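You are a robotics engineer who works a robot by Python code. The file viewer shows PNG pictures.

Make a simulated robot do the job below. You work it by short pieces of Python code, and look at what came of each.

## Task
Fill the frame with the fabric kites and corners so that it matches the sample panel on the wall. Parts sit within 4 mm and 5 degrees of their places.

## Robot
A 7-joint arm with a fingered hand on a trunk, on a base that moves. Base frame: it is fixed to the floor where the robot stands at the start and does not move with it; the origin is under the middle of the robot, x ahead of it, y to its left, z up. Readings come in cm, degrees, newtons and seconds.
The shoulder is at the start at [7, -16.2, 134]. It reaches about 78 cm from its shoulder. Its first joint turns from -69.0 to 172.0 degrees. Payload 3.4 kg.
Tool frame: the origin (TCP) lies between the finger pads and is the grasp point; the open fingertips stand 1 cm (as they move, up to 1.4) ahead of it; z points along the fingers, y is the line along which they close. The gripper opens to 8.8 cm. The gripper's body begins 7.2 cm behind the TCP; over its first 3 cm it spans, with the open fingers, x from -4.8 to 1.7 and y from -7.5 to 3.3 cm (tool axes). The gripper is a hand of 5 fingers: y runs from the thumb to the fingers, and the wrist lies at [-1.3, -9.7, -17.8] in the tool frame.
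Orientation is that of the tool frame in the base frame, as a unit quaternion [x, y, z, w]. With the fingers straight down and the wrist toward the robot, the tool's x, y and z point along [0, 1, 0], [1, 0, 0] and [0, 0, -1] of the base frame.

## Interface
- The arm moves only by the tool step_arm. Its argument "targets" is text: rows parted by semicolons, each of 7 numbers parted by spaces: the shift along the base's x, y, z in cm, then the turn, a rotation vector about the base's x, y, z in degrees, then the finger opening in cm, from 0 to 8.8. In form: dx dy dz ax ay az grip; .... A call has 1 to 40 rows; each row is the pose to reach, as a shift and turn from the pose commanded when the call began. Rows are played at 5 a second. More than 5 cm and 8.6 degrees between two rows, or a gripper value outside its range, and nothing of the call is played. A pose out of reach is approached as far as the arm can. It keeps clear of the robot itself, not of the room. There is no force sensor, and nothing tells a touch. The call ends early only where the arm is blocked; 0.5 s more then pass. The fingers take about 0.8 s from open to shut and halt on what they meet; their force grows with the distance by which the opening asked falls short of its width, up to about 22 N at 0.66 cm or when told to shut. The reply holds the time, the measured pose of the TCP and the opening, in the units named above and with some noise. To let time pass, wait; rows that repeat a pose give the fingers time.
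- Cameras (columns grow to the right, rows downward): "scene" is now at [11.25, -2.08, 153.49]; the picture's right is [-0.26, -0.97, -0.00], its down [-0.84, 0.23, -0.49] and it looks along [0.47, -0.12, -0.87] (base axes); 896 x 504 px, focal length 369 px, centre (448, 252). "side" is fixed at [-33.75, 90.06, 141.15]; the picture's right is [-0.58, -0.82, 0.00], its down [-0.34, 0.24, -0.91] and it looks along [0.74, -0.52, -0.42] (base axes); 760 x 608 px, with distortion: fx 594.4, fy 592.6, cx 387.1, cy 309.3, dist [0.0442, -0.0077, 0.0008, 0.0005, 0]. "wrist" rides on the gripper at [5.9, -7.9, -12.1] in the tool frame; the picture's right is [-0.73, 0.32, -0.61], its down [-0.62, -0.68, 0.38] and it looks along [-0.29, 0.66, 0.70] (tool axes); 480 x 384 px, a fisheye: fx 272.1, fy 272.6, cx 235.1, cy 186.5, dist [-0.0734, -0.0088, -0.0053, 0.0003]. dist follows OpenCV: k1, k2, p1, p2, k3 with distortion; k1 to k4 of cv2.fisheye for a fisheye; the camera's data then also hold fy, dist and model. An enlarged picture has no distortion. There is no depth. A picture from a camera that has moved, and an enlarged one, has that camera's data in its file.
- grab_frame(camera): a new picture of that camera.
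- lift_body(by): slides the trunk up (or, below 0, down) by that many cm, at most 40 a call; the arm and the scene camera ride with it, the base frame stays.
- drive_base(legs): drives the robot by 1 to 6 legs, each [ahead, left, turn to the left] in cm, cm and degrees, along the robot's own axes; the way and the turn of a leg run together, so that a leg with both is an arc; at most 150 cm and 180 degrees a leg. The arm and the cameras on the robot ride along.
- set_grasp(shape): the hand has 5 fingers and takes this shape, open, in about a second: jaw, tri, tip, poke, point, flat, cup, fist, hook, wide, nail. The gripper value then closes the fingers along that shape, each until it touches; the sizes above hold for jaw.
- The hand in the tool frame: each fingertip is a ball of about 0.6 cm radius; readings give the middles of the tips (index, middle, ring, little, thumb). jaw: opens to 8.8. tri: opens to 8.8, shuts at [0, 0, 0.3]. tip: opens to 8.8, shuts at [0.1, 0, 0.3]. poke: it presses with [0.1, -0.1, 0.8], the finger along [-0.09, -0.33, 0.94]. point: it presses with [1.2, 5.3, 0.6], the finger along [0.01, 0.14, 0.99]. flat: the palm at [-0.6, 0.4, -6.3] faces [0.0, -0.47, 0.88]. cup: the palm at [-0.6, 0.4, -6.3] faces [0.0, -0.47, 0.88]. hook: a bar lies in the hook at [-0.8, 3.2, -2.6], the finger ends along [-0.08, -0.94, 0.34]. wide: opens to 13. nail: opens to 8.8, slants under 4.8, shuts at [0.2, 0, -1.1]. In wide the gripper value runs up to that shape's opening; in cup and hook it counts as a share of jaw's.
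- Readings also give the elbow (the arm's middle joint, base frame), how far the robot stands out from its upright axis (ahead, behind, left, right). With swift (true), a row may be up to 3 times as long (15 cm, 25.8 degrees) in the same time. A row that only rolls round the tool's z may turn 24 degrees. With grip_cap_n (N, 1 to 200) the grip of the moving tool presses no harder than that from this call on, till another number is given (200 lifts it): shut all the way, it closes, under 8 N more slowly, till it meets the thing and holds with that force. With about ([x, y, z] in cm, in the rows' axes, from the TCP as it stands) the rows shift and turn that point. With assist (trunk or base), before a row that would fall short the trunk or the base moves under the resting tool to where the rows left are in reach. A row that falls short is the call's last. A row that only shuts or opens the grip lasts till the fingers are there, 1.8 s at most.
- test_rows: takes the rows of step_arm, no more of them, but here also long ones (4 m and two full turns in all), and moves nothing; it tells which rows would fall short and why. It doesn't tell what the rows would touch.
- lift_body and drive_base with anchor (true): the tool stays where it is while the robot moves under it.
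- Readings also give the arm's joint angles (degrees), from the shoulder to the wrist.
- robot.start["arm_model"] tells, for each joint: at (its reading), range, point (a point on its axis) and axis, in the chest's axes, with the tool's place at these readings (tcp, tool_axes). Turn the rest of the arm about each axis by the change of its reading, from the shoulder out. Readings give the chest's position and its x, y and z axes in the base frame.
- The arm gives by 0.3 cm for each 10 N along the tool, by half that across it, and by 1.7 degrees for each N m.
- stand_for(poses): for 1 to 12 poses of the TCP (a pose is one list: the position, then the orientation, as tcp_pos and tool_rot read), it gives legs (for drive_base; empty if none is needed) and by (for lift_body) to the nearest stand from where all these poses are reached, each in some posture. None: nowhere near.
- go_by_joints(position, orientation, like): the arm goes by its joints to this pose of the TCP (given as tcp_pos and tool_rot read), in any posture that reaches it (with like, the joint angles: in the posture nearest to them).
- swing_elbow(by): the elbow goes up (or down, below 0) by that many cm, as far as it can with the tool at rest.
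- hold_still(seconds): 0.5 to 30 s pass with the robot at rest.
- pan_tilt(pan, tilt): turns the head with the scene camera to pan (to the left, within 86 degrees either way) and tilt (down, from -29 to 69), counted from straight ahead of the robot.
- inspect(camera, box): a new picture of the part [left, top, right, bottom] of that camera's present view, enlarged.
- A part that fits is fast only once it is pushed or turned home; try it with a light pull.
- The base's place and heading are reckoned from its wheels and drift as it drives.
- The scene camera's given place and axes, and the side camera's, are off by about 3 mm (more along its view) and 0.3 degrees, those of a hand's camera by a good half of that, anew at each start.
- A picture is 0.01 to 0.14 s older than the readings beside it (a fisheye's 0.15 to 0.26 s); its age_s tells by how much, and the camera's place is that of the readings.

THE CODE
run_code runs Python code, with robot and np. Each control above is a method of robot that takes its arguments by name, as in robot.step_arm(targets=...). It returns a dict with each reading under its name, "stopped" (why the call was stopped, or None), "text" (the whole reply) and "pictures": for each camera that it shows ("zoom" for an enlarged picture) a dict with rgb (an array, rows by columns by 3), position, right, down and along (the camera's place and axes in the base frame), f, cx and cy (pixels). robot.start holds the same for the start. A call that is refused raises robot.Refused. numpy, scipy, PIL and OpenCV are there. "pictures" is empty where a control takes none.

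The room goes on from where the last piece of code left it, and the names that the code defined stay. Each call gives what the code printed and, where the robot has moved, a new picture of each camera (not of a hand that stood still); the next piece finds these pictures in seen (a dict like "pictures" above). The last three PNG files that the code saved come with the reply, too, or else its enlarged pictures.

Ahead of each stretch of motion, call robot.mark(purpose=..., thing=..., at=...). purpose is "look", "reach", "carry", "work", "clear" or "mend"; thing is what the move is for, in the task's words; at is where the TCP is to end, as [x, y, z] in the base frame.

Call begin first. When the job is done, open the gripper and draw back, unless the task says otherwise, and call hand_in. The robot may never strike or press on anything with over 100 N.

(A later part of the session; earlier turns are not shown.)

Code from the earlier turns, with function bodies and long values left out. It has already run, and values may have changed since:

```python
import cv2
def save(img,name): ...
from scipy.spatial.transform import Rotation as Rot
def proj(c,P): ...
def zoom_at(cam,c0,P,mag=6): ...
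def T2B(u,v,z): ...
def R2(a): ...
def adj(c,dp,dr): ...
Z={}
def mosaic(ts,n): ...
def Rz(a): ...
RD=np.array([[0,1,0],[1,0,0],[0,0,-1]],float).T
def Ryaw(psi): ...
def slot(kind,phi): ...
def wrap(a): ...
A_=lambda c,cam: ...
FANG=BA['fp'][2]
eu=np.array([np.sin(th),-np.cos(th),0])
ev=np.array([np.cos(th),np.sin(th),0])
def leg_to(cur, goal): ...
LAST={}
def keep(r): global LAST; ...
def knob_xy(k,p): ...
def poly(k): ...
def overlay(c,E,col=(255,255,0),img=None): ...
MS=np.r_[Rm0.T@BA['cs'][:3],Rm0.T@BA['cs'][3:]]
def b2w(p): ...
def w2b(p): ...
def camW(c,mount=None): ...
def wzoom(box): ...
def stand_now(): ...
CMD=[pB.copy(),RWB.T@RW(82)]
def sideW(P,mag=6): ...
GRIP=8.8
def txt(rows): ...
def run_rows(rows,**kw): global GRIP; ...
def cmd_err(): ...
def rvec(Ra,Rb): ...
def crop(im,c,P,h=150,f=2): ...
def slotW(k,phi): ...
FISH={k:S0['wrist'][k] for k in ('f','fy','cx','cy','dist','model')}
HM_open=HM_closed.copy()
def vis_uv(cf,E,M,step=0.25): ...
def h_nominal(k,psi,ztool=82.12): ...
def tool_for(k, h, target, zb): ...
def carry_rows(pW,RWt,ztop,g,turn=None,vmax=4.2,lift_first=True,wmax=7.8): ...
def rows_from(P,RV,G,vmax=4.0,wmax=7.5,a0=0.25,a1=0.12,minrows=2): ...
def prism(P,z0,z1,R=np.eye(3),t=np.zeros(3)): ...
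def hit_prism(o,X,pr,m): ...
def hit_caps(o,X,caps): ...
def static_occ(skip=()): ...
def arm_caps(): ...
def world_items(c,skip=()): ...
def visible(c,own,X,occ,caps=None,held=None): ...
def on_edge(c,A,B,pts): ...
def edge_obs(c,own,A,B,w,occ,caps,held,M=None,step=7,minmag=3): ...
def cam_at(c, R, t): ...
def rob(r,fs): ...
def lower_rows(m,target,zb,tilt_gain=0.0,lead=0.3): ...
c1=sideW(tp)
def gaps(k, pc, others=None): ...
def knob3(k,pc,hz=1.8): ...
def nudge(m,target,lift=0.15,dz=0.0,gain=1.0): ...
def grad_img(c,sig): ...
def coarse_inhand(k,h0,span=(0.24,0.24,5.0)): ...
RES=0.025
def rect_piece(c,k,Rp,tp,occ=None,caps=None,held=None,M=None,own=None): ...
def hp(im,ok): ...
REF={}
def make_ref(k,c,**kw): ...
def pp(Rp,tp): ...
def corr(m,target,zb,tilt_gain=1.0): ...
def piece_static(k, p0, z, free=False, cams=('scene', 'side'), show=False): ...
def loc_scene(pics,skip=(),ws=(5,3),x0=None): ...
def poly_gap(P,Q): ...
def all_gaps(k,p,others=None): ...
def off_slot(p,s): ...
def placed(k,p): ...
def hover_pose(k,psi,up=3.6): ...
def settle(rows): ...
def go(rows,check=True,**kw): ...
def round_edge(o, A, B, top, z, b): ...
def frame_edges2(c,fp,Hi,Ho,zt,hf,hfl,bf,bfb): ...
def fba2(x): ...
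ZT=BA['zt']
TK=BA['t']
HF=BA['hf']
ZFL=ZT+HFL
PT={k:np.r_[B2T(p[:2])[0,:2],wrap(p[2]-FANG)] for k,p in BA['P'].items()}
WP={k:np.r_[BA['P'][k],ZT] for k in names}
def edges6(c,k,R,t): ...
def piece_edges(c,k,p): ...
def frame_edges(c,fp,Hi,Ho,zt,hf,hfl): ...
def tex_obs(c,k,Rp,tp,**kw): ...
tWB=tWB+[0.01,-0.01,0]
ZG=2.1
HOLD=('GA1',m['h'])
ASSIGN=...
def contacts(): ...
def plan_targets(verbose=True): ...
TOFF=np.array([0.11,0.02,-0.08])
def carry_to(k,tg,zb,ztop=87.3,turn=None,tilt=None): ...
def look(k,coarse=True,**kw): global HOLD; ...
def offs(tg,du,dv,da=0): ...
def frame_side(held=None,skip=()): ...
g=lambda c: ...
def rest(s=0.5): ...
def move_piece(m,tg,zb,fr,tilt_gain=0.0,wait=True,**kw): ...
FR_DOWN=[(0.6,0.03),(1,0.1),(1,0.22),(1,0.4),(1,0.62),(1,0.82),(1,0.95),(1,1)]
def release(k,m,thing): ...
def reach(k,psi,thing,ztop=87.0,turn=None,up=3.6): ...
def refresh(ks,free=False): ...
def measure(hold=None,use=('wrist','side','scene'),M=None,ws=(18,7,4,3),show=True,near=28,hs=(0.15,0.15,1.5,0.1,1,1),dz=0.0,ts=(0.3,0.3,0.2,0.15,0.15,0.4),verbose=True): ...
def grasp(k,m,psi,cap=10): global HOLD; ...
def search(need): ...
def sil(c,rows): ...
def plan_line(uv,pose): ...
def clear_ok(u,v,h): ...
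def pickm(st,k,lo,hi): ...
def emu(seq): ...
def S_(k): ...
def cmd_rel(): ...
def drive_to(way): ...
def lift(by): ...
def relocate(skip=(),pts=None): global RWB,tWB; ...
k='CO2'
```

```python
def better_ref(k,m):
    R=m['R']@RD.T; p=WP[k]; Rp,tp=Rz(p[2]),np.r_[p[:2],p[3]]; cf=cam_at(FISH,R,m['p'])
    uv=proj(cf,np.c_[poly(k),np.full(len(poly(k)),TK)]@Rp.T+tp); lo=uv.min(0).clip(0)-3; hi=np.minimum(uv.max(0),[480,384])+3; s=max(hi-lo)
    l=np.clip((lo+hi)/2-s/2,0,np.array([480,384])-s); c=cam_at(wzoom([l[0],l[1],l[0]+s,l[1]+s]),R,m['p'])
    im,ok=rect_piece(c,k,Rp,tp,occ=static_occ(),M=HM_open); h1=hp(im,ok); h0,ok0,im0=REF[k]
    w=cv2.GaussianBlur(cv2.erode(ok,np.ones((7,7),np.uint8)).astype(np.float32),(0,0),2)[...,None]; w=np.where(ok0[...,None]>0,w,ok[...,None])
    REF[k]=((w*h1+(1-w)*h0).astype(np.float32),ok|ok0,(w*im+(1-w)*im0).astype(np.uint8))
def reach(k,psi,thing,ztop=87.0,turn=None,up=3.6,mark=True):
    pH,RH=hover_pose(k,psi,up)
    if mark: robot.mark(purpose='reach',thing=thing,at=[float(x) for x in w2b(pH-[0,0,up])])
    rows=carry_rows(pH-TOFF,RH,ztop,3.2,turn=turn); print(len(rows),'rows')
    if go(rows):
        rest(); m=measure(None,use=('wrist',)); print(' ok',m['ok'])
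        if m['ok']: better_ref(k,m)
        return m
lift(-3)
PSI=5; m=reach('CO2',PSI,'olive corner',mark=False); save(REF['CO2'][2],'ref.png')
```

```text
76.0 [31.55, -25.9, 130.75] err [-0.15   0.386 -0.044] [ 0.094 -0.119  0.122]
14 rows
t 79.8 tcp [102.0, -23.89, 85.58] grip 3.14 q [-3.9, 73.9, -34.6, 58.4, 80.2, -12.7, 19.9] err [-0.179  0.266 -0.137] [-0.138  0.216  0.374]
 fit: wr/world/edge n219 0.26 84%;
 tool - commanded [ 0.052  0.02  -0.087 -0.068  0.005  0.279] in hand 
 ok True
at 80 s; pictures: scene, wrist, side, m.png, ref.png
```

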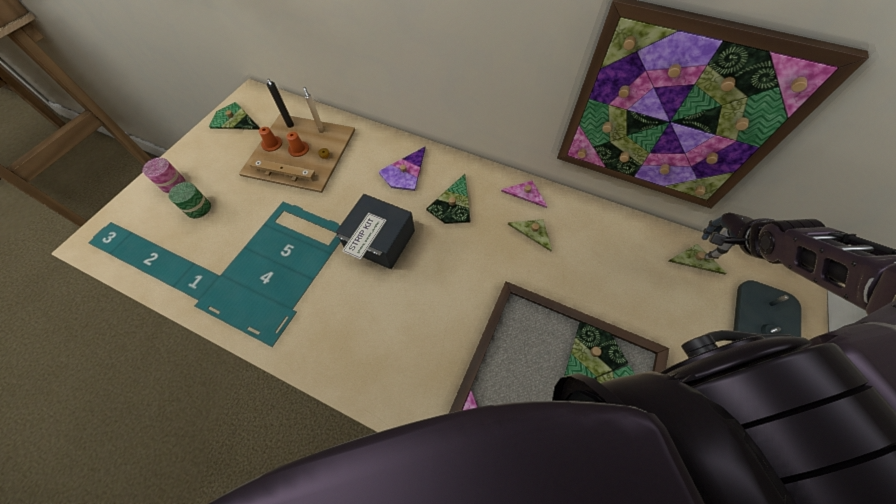

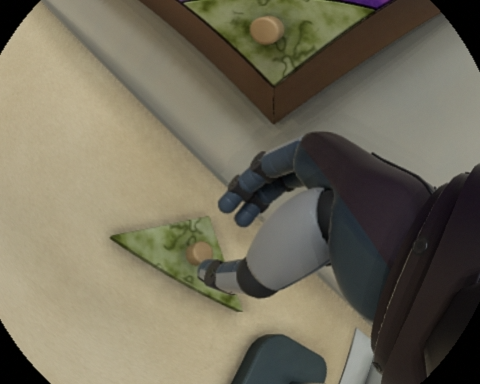

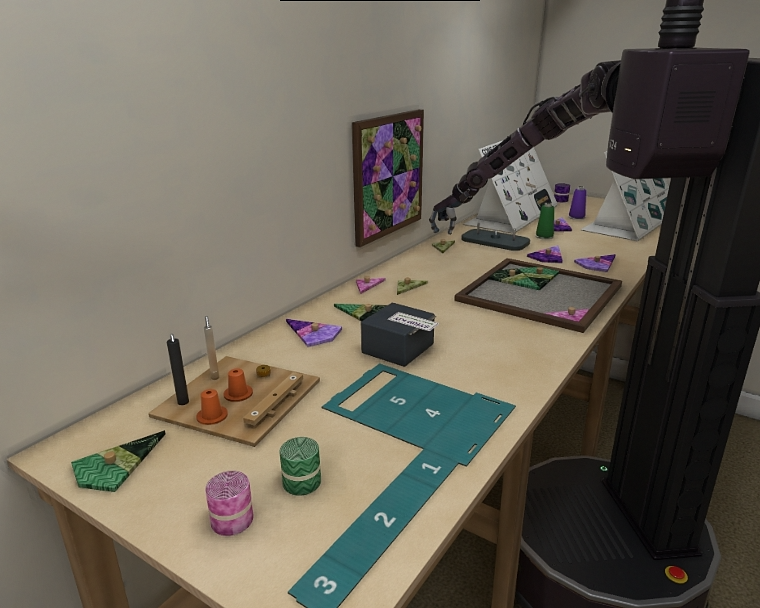

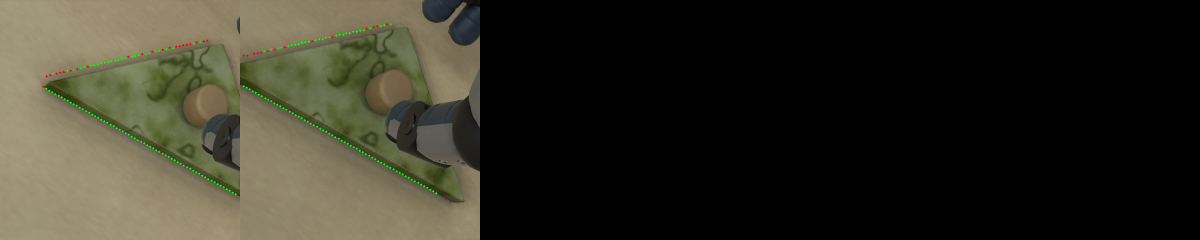

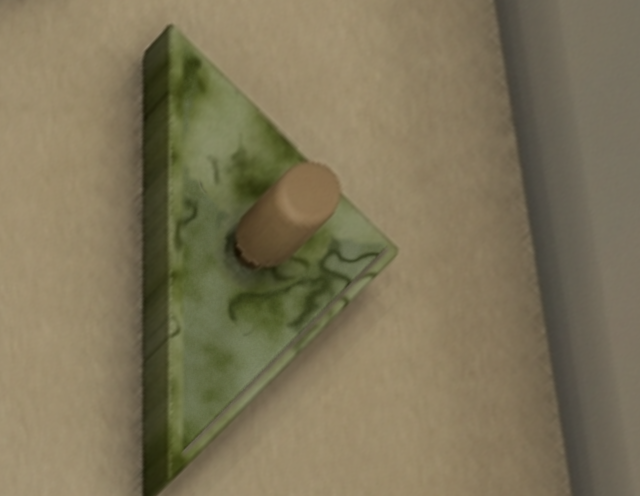

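```python
make_ref('CO2',A_(Z['CO2','scene'],'scene'),occ=static_occ())
def coarse_tool(k,sr=50):
    # sideways offset of the tool, from the whole pattern of piece k
    t=b2w(CMD[0])+TOFF; R=RWB@CMD[1]@RD.T; p=WP[k]; Rp,tp=Rz(p[2]),np.r_[p[:2],p[3]]; cf=cam_at(FISH,R,t)
    uv=proj(cf,np.c_[poly(k),np.full(len(poly(k)),TK)]@Rp.T+tp); lo=uv.min(0).clip(0)-15; hi=np.minimum(uv.max(0),[480,384])+15; s=min(max(hi-lo),380)
    l=np.clip((lo+hi)/2-s/2,0,np.array([480,384])-s); c=cam_at(wzoom([l[0],l[1],l[0]+s,l[1]+s]),R,t)
    im,ok=rect_piece(c,k,Rp,tp,M=HM_open); ref,rok,_=REF[k]; w=cv2.erode(ok&rok,np.ones((9,9),np.uint8))
    cur=np.pad(hp(im,np.ones_like(ok)).clip(-.15,.15),((sr,sr),(sr,sr),(0,0))); s=cv2.matchTemplate(cur,(ref*w[...,None]).clip(-.15,.15),cv2.TM_CCORR)
    j,i=np.unravel_index(s.argmax(),s.shape); d=-Rp@np.array([(i-sr)*RES,(j-sr)*RES,0]); print(' coarse',d,'peak',round(float((s.max()-s.mean())/s.std()),1)); return d
def measure_pick(k):
    global TOFF
    T0=TOFF.copy(); TOFF=TOFF+coarse_tool(k); m=measure(None,use=('wrist',),ws=(12,7,4,3))
    off=m['p']-b2w(CMD[0]); TOFF=np.r_[off[:2],T0[2]] if np.linalg.norm(off[:2]-T0[:2])>0.2 else T0
    return m
m=measure_pick('CO2'); print(m['ok'],TOFF)
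```

```text
coarse [-0.329  0.416  0.   ] peak 9.2
 fit: wr/world/edge n137 0.20 77%; wr/world/tex n38 0.20 100%;
 tool - commanded [-0.125  0.425 -0.262 -0.04  -0.03   0.335] in hand 
True [-0.125  0.425 -0.08 ]
at 80 s; pictures: m.png
```

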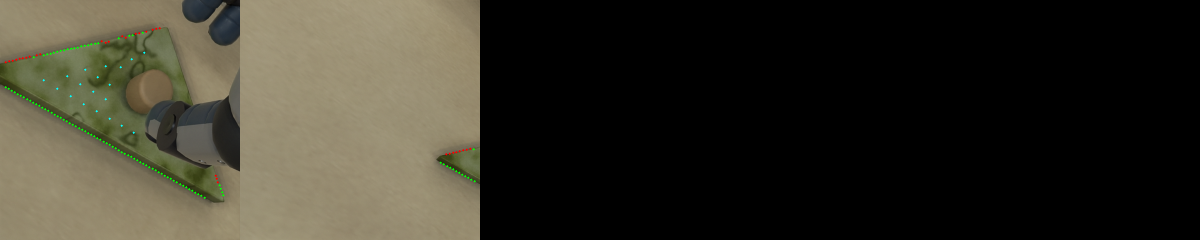

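```python
k='CO2'; better_ref(k,m); TOFF[2]=-0.2; m=grasp(k,m,PSI); tg=slotW(k,135); t1=offs(tg,0.6,-0.6)
if m['ok']:
    robot.mark(purpose='carry',thing='olive corner',at=[float(x) for x in w2b([*knob_xy(k,tg),ZFL+ZG])])
    rows=carry_to(k,t1,ZT+HF+0.7)[:-1]; print(len(rows))
    if go(rows): rest(); m=look(k)
```

```text
shift [ 0.248 -0.397 -3.418] turn [ 0.039  0.031 -0.335]
t 83.2 tcp [102.23, -24.34, 82.09] grip 0.74 q [0.1, 64.7, -30.2, 46.3, 94.1, -14.2, -4.7] err [-0.197  0.213 -0.209] [ 0.373 -0.012  0.099]
[ 0.8   1.02  0.43 -0.77  0.81  0.37  0.01 -1.26  0.3 ]
 fit: wr/held/tex n60 0.21 98%; wr/held/edge n152 0.30 100%;
 tool - commanded [-0.125  0.425 -0.2   -0.     0.     0.   ] in hand [-0.178  0.12   4.139 -1.978  0.22   0.749]
 piece [102.093 -26.613  30.076  80.121  -0.089   0.8  ]
 nominal angle 3.95
18
t 88.1 tcp [64.9, -7.54, 84.28] grip 0.73 q [-22.7, 47.0, -23.0, 122.2, 0.3, -51.9, 50.3] err [-0.476  0.359 -0.249] [ 0.223 -0.052 -0.007]
 fit: wr/world/edge n408 0.10 94%; wr/held/tex n32 0.25 100%; wr/held/edge n184 0.09 71%; wr/world/tex n6 0.67 50%; si/held/tex n26 0.13 96%; si/held/edge n69 0.30 90%; sc/world/edge n169 0.28 83%; sc/held/tex n8 0.21 100%; sc/held/edge n39 1.35 15%;
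 tool - commanded [-0.287  0.265 -0.175  0.195 -0.102  0.138] in hand [-0.081  0.004  2.484 -2.104 -2.248  1.523]
 piece [65.616 -9.018 64.72  82.25  -2.199 -1.382]
 hand camera alone, minus all [-0.025 -0.02   0.24   0.059  0.293  0.494]
 off slot [ 0.709 -0.654 -1.549] gaps {'far': 0.67, 'left': 0.651} corners over the felt [1.408 1.329 1.767]
at 89 s; pictures: scene, wrist, side, m.png
```

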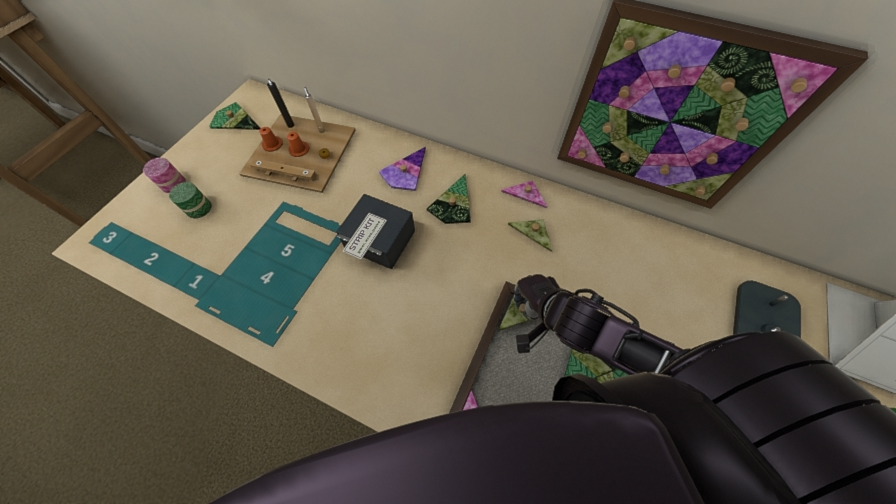

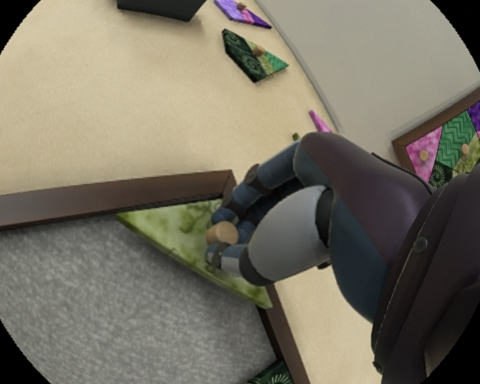

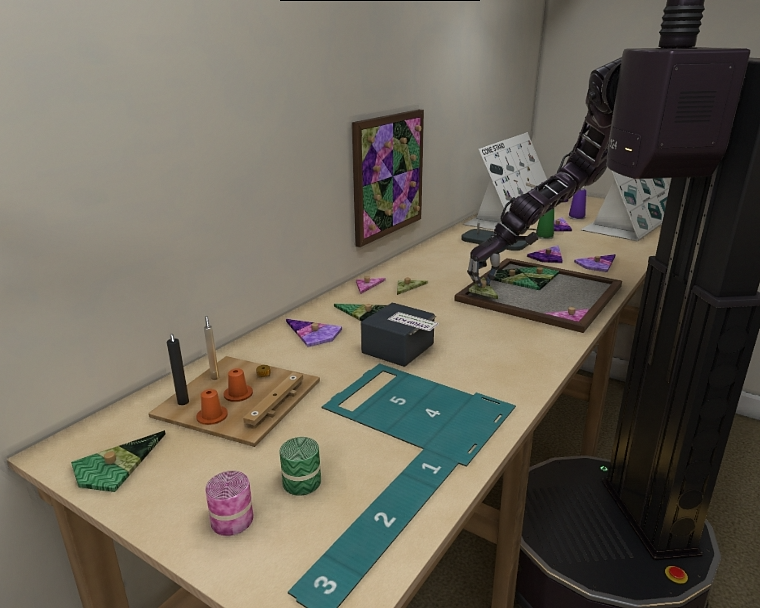

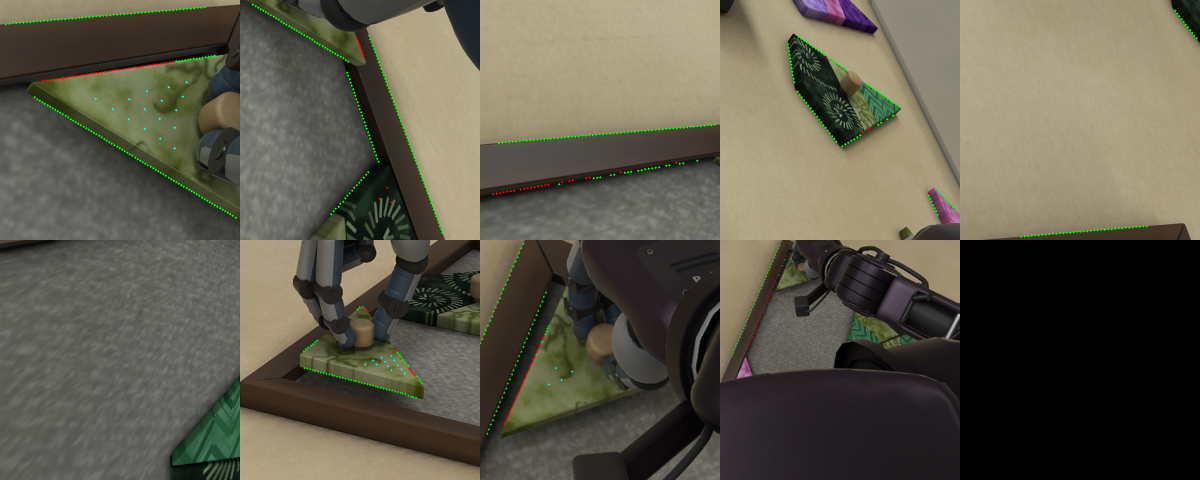

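```python
t1=offs(tg,0.45,-0.45)
move_piece(m,t1,ZFL+0.25,FR_DOWN,1.0); m=look(k,coarse=True); print('aimed at',off_slot(t1,tg))
```

```text
shift [ 0.139  0.241 -1.252] turn [2.153 1.453 1.549]
t 90.4 tcp [65.28, -7.51, 83.16] grip 0.73 q [-22.9, 47.4, -23.2, 118.3, 1.3, -44.9, 49.9] err [-0.235  0.149 -0.117] [0.073 0.029 0.221]
 fit: wr/world/edge n541 0.14 98%; wr/held/tex n32 0.17 100%; wr/held/edge n144 0.13 100%; wr/world/tex n4 0.73 75%; si/held/tex n30 0.06 100%; sc/world/edge n175 0.17 83%; sc/held/tex n22 0.08 100%; sc/held/edge n13 0.14 100%;
 tool - commanded [-0.184  0.161 -0.161 -0.013 -0.071  0.278] in hand [-0.093  0.024  3.727 -2.109 -2.739  1.778]
 piece [65.791 -8.816 67.685 81.008 -0.64  -0.329]
 hand camera alone, minus all [ 0.014  0.006  0.014 -0.013  0.126  0.05 ]
 off slot [ 0.584 -0.418  1.415] gaps {'far': 0.373, 'left': 0.606} corners over the felt [0.228 0.22  0.33 ]
aimed at [ 0.45 -0.45  0.  ]
at 91 s; pictures: scene, wrist, side, m.png
```

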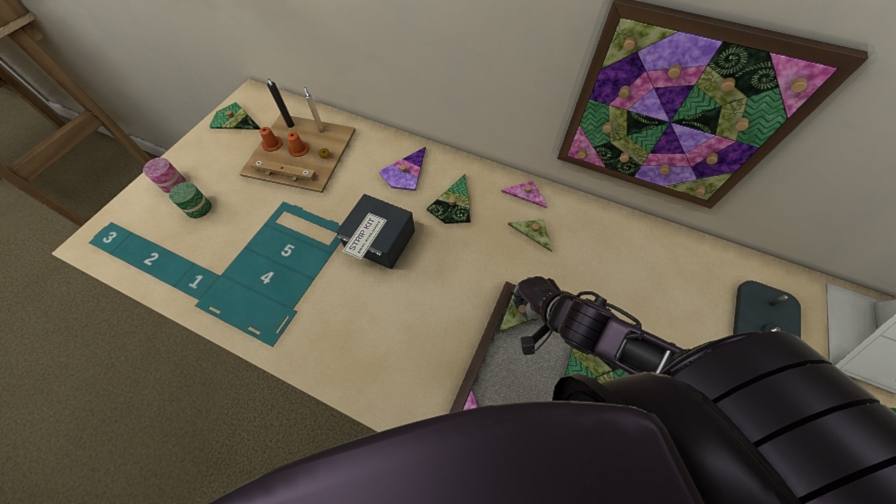

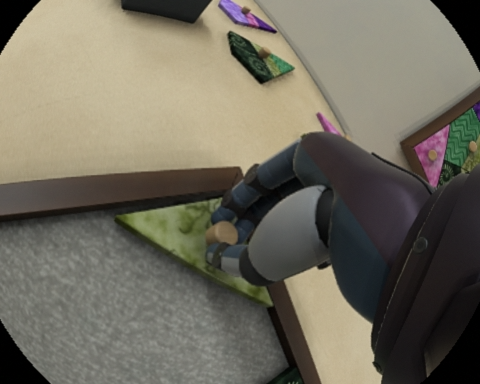

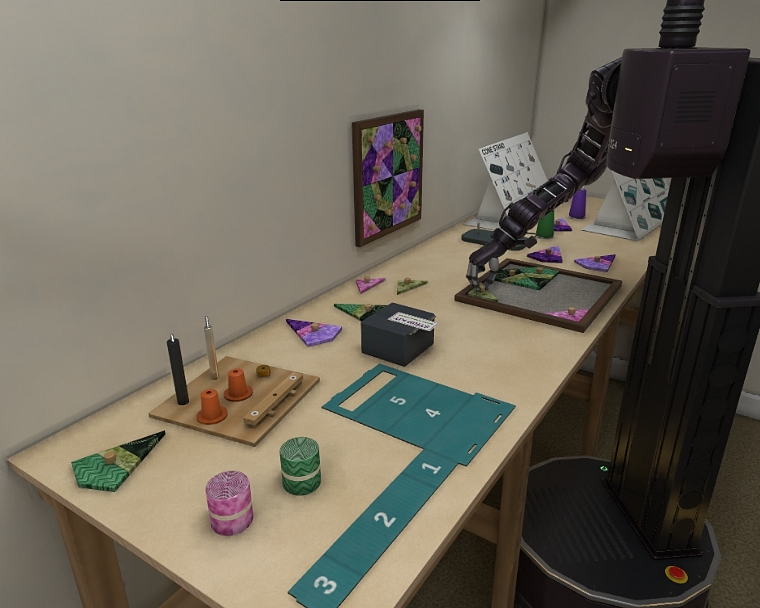

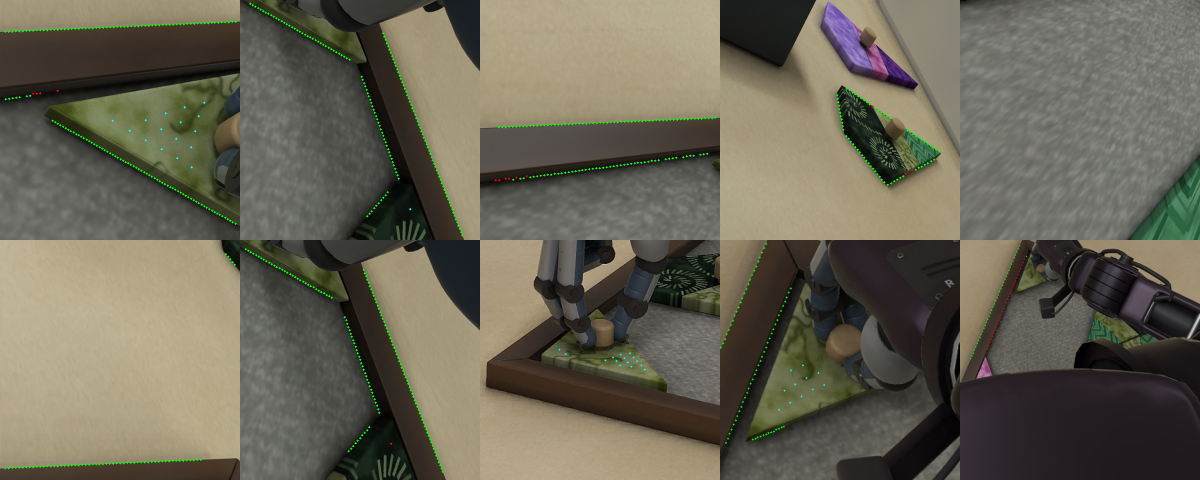

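```python
FR_HOME=[(0.25,0.05),(0.6,0.15),(0.88,0.25),(1,0.35),(1,0.7),(1,1)]
t2=offs(tg,-0.16,0.16,0)
move_piece(m,t2,ZFL-0.1,FR_HOME,1.0); m=look(k,coarse=True); print('aimed at',off_slot(t2,tg))
```

```text
shift [ 0.252  0.886 -0.36 ] turn [ 0.629  0.35  -1.415]
t 92.2 tcp [65.49, -6.65, 82.94] grip 0.53 q [-21.5, 45.7, -23.1, 116.8, 0.9, -44.9, 50.1] err [-0.277  0.123  0.023] [ 0.122 -0.333  0.32 ]
 fit: wr/world/edge n363 0.13 94%; wr/held/tex n32 0.14 100%; wr/held/edge n106 2.41 42%; si/held/tex n30 0.13 100%; sc/world/edge n119 0.27 84%; sc/held/tex n18 0.11 100%; sc/held/edge n9 0.05 100%;
 tool - commanded [-0.226  0.079 -0.084  0.177 -0.334  0.364] in hand [-0.16  -0.     3.724 -2.096 -2.727  1.958]
 piece [66.019 -8.06  66.359 80.734  0.034 -0.159]
 hand camera alone, minus all [ 0.024  0.005  0.094  0.011 -0.04   0.246]
 off slot [-0.038  0.069  0.09 ] gaps {'far': 0.01, 'left': 0.046} corners over the felt [-0.008 -0.03  -0.004]
aimed at [-0.16  0.16  0.  ]
at 93 s; pictures: scene, wrist, side, m.png
```

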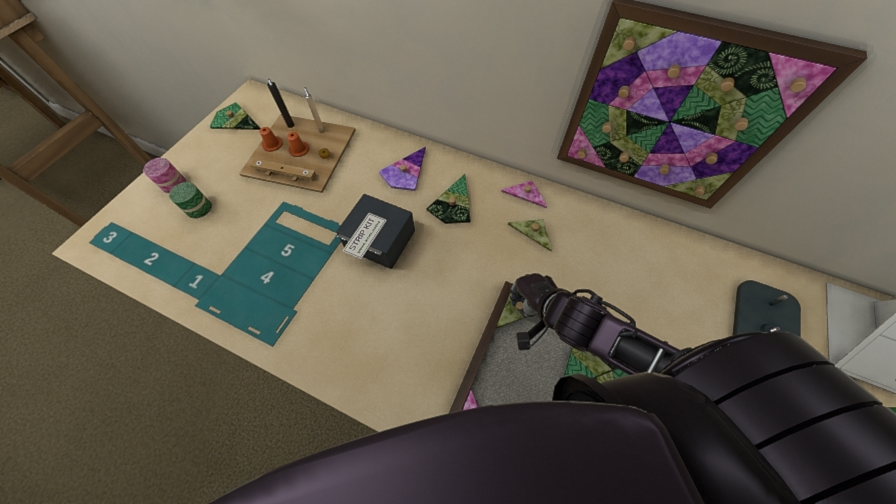

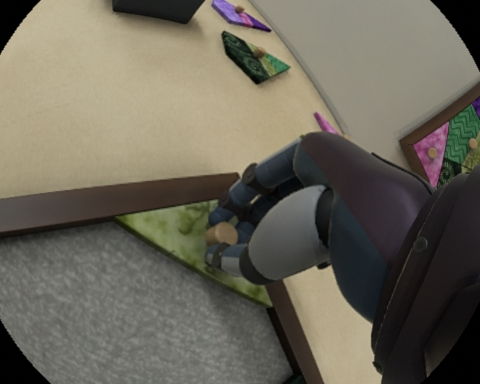

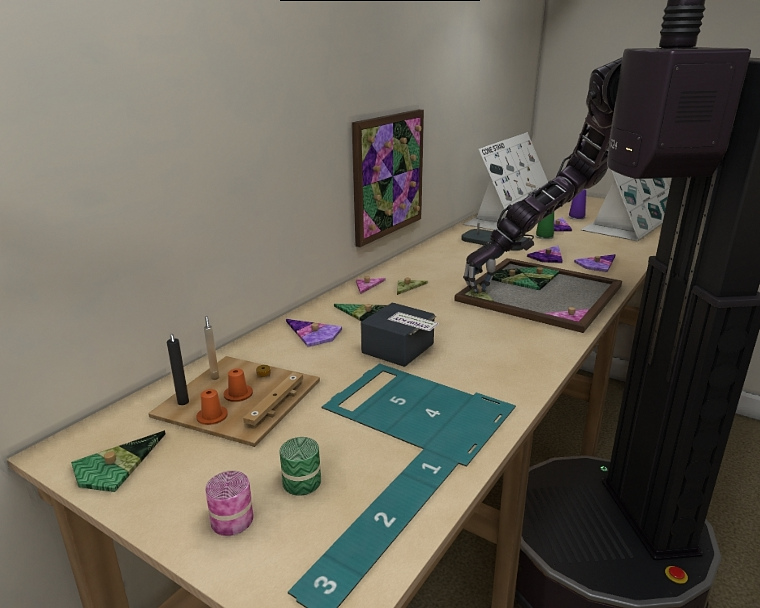

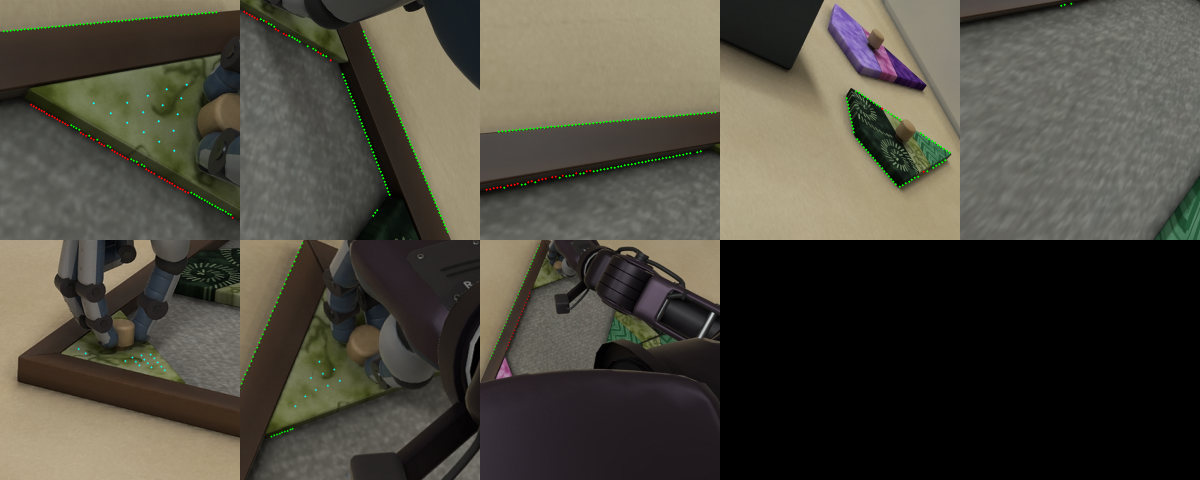

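```python
def reach(k,psi,thing,ztop=87.0,turn=None,up=3.6,mark=True):
    pH,RH=hover_pose(k,psi,up)
    if mark: robot.mark(purpose='reach',thing=thing,at=[float(x) for x in w2b(pH-[0,0,up])])
    rows=carry_rows(pH-TOFF,RH,ztop,3.2,turn=turn); print(len(rows),'rows')
    if go(rows):
        rest(); m=measure_pick(k); print(' ok',m['ok'])
        if m['ok']: better_ref(k,m)
        return m
p=release(k,m,'olive corner'); TOFF=np.array([-0.2,0.25,-0.17])
PSI=-3; m=reach('CP1',PSI,'pink corner'); refresh(['CO2'],free=True); save(REF['CP1'][2],'ref.png')
```

```text
CO2 [66.096 -8.069 66.307 80.749  0.     0.   ] n [10] med 0.07
 after letting go [-0.001  0.137  0.038] {'far': -0.053, 'left': 0.085}
15 rows
t 98.3 tcp [88.64, 12.21, 85.58] grip 3.31 q [35.6, 24.1, -22.7, 52.8, 2.5, -58.8, 55.1] err [-0.176  0.224 -0.227] [-0.188  0.131  0.232]
 coarse [-0.143  0.026  0.   ] peak 6.9
 fit: wr/world/edge n263 0.27 77%; wr/world/tex n74 0.23 99%;
 tool - commanded [-0.233  0.269 -0.363  0.003  0.037  0.464] in hand 
 ok True
CO2 [66.009 -8.108 66.231 80.726 -0.031 -0.013] n [32, 19] med 0.21
CO2 [ 0.004  0.042 -0.038] {'far': 0.044, 'left': 0.088}
at 99 s; pictures: scene, wrist, side, m.png, ref.png
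```

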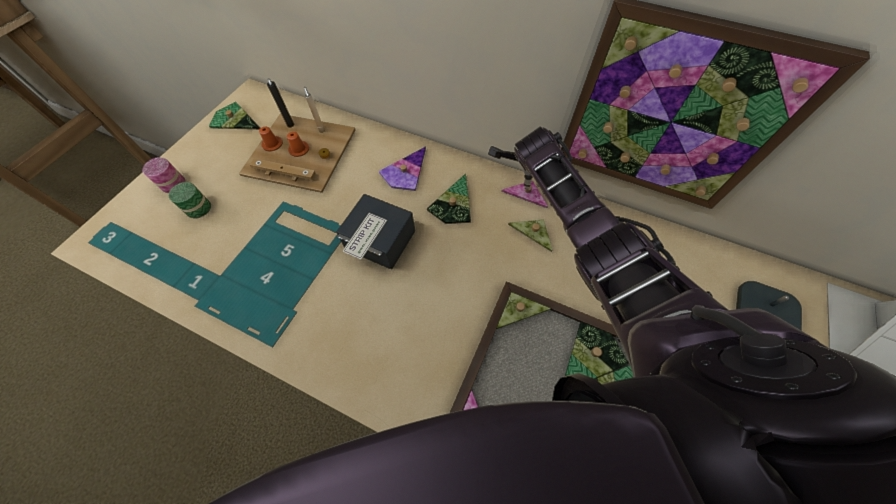

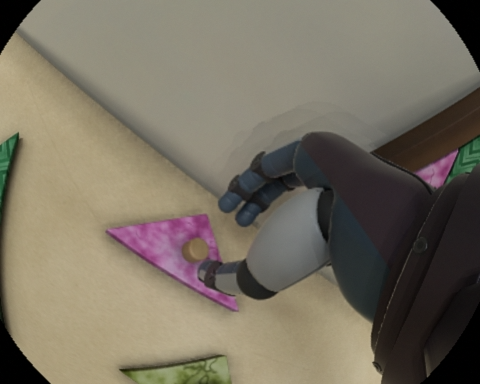

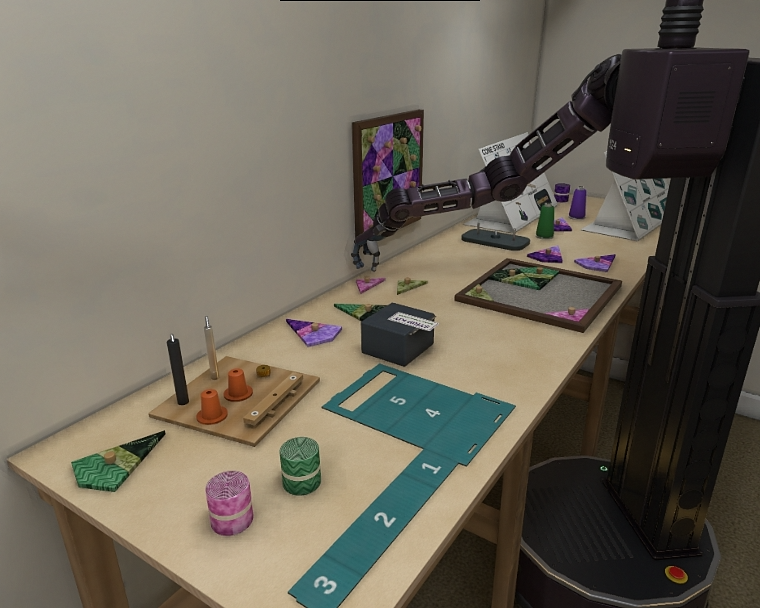

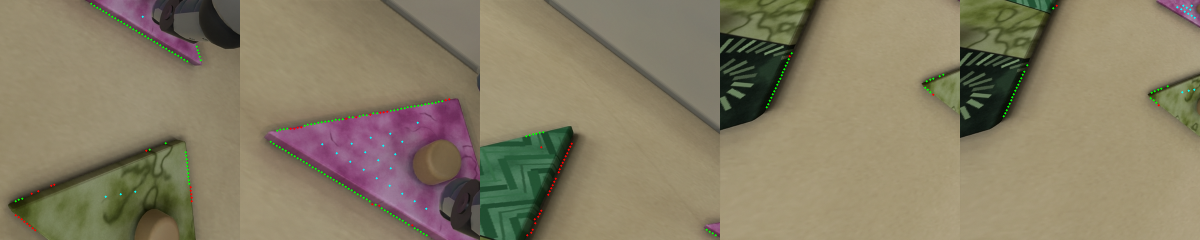

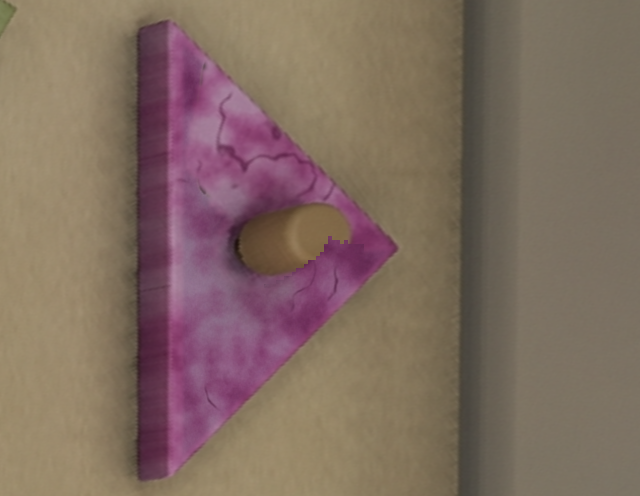

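```python
k='CP1'; TOFF[2]=-0.3; m=grasp(k,m,PSI); tg=slotW(k,45); home=offs(tg,0.088,0.088); print('pushed home, gaps:',all_gaps(k,home))
dg=(eu+ev)/np.sqrt(2); ax_=np.cross([0,0,1.],dg)      # turning about ax_ lowers the side toward dg
if m['ok']:
    robot.mark(purpose='carry',thing='pink corner',at=[float(x) for x in w2b([*knob_xy(k,tg),ZFL+ZG])])
    lift(6); TOFF[2]=-0.15
    t1=offs(tg,-0.4,-0.4); rows=carry_to(k,t1,ZT+HF+1.2,tilt=7*ax_)[:-1]; print(len(rows))
    if go(rows): rest(); m=look(k,ts=(0.3,0.3,0.2,0.3,0.3,0.5))
```

```text
shift [ 0.034 -0.018 -3.407] turn [-0.002 -0.037 -0.464]
t 101.0 tcp [88.58, 12.25, 82.15] grip 1.55 q [37.4, 21.2, -23.3, 41.9, -0.4, -50.4, 57.4] err [-0.269  0.282 -0.251] [ 0.123 -0.189  0.123]
[ 0.69  0.96  0.43 -0.72  1.05  0.29 -0.03 -1.78  0.13]
 fit: wr/held/tex n32 0.17 100%; wr/held/edge n117 0.75 55%; wr/world/edge n67 0.24 82%;
 tool - commanded [-0.364  0.31  -0.21   0.019  0.019  0.248] in hand [-0.173 -0.053  2.342 -2.27  -0.014  0.123]
 piece [89.535 10.08  20.396 79.92  -0.036  0.094]
 nominal angle 2.4
pushed home, gaps: {'right': -0.0, 'far': -0.0, 'GB2': 0.317, 'GA1': 0.372}
at 101 s; pictures: scene, wrist, side, m.png
```

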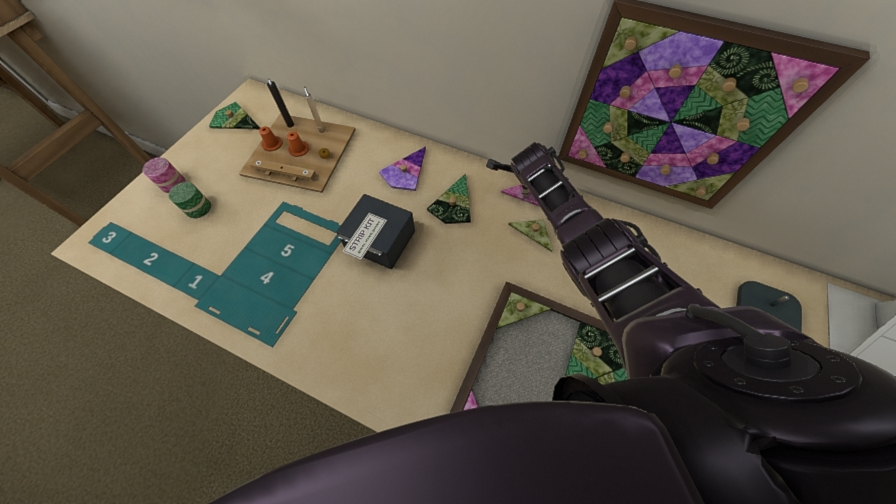

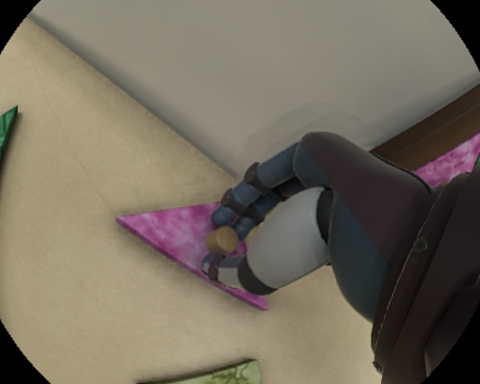

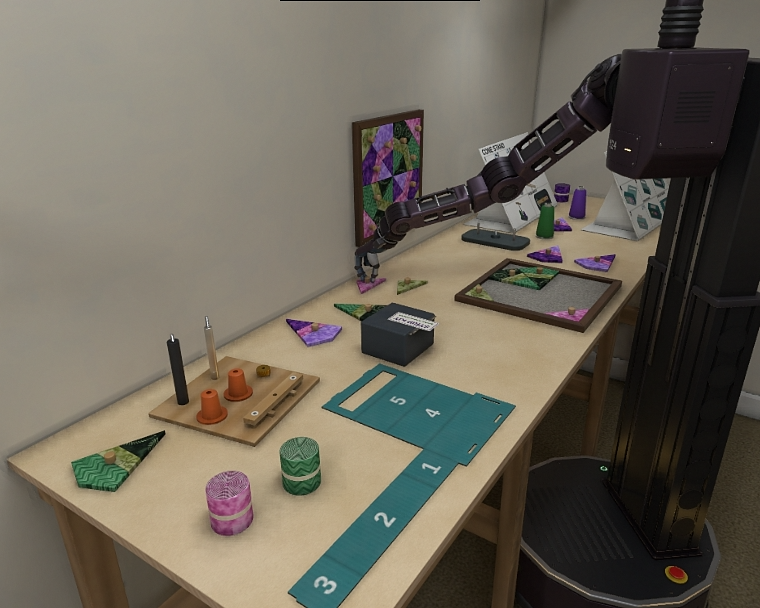

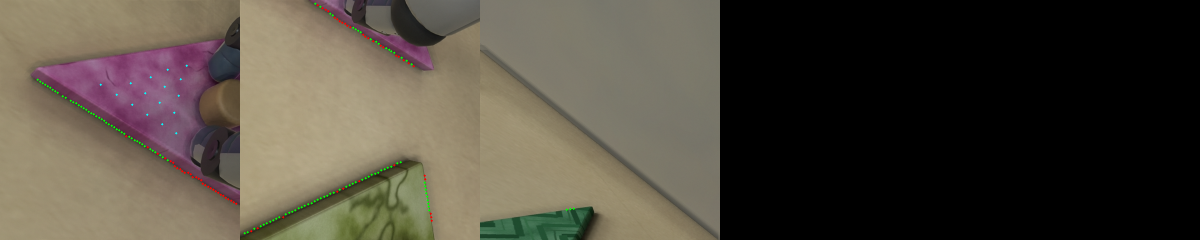

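```python
rest(0.6); T=np.array(LAST['fingertips']); print(T[[0,1,4]].ravel(),LAST['grip_width'])
h=coarse_inhand(k,HOLD[1]); m=measure((k,h),use=('wrist',),hs=(0.15,0.15,1.5,0.1,0.5,0.5)); HOLD=(k,m['h'])
w_=wzoom([185,195,275,285]); save(mosaic([w_['rgb'],crop((c1:=sideW(m['p']))['rgb'],c1,m['p'],80,3)],2),'a.png')
```

```text
[ 0.73  0.52  0.38 -0.81  0.52  0.3   0.02 -1.49  0.18] 0.87
 fit: wr/held/tex n30 0.13 100%; wr/held/edge n129 0.20 74%; wr/world/edge n68 0.26 79%;
 tool - commanded [-0.3    0.213 -0.318  0.01   0.009  0.24 ] in hand [-0.434 -0.019  2.41  -2.238 -0.127 -0.33 ]
 piece [89.341  9.935 20.457 79.845 -0.012 -0.381]
at 102 s; pictures: scene, wrist, side, m.png, a.png
```

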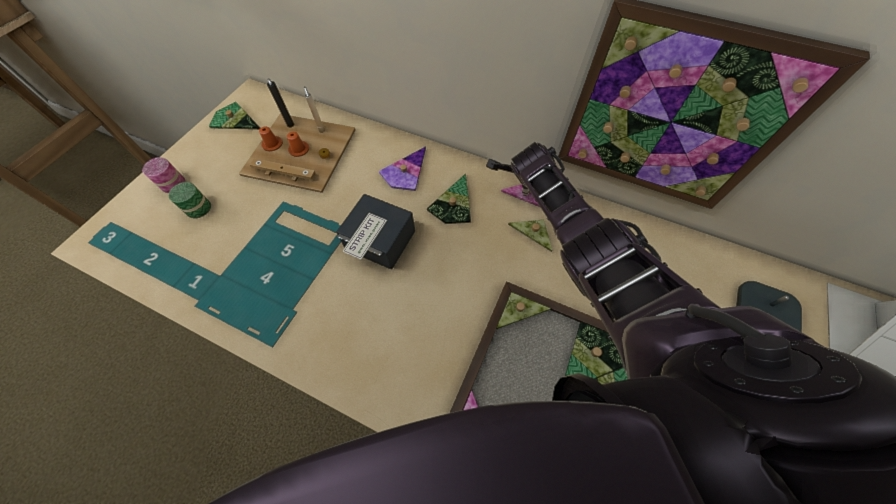

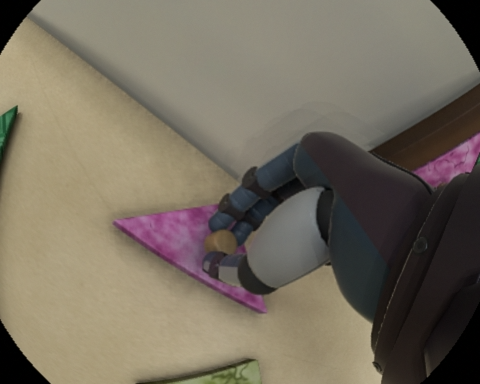

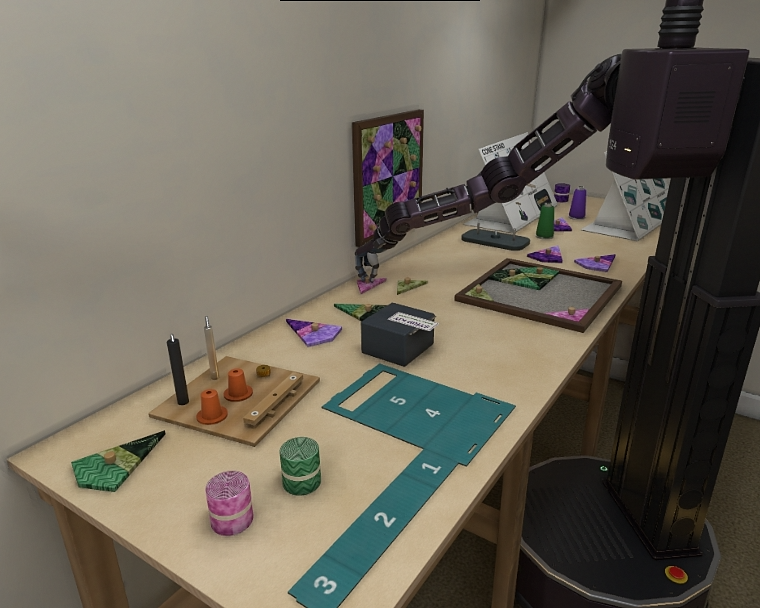

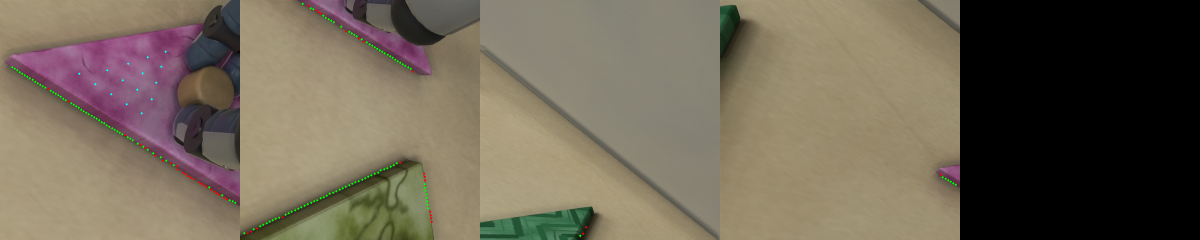

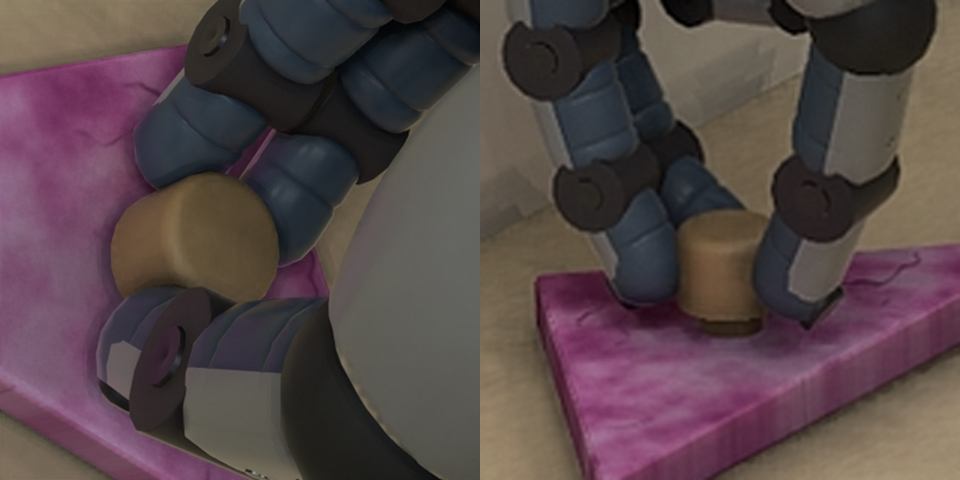

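```python
robot.mark(purpose='carry',thing='pink corner',at=[float(x) for x in w2b([*knob_xy(k,tg),ZFL+ZG])])
lift(6); TOFF[2]=-0.15; T=np.array(LAST['fingertips']); print(T[[0,1,4]].ravel())
h=coarse_inhand(k,HOLD[1]); mm=measure((k,h),use=('wrist',),hs=(0.15,0.15,1.5,0.1,1.5,1.5)); HOLD=(k,mm['h'])
def carry_to(k,tg,zb,ztop=87.3,turn=None,tilt=None,level=False):
    h=HOLD[1].copy()
    if not level: h[4:6]=0
    pT,RT_=tool_for(k,h,tg,zb)
    if tilt is not None:
        Rr=Rot.from_rotvec(np.radians(tilt)).as_matrix(); c0=np.r_[tg[:2],zb]; pT=c0+Rr@(pT-c0); RT_=Rr@RT_
    return carry_rows(pT-TOFF,RT_,ztop,0,turn=turn)
t1=offs(tg,-0.4,-0.4); rows=carry_to(k,t1,ZT+HF+1.3,tilt=7*ax_,level=True); print(len(rows))
if np.abs(mm['h'][4:]).max()<6 and go(rows): rest(); m=look(k,ts=(0.3,0.3,0.2,0.3,0.3,0.5))
```

```text
103.1 [31.57, -25.51, 136.66] err [-0.259  0.102 -0.321] [ 0.096 -0.029  0.123]
[ 0.77  0.48  0.48 -0.66  0.46  0.25 -0.03 -1.54  0.21]
 fit: wr/held/tex n32 0.32 100%; wr/held/edge n189 0.12 99%; wr/world/edge n178 0.35 76%; wr/world/tex n54 0.16 100%;
 tool - commanded [-0.316  0.332 -0.31   0.024 -0.074  0.24 ] in hand [-0.456 -0.002  0.207 -2.255 -0.409  1.807]
 piece [89.302 10.063 18.246 85.835 -0.927  1.481]
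17
t 107.6 tcp [74.55, -28.34, 85.05] grip 0.55 q [-41.7, 28.7, 8.7, 110.4, -5.0, -71.9, 99.3] err [-0.187  0.007 -0.255] [ 0.101 -0.021  0.303]
 fit: wr/world/edge n451 0.21 94%; wr/world/tex n584 0.38 93%; wr/held/tex n32 0.33 94%; wr/held/edge n222 0.17 90%; si/held/tex n18 0.25 94%; si/held/edge n83 0.30 87%; sc/world/edge n157 0.12 86%;
 tool - commanded [-0.152  0.221 -0.267  0.137 -0.225  0.284] in hand [-0.484  0.071  6.773 -2.259  3.044  3.203]
 piece [ 73.894 -29.381 -16.7    82.831   6.635   6.1  ]
 hand camera alone, minus all [-0.005 -0.033 -0.37   0.006 -0.913 -0.231]
 off slot [-0.426 -0.327  7.031] gaps {'right': -0.127, 'far': 0.104, 'GB2': -0.951, 'GA1': -0.269} corners over the felt [1.568 2.798 1.882]
at 108 s; pictures: scene, wrist, side, m.png
```

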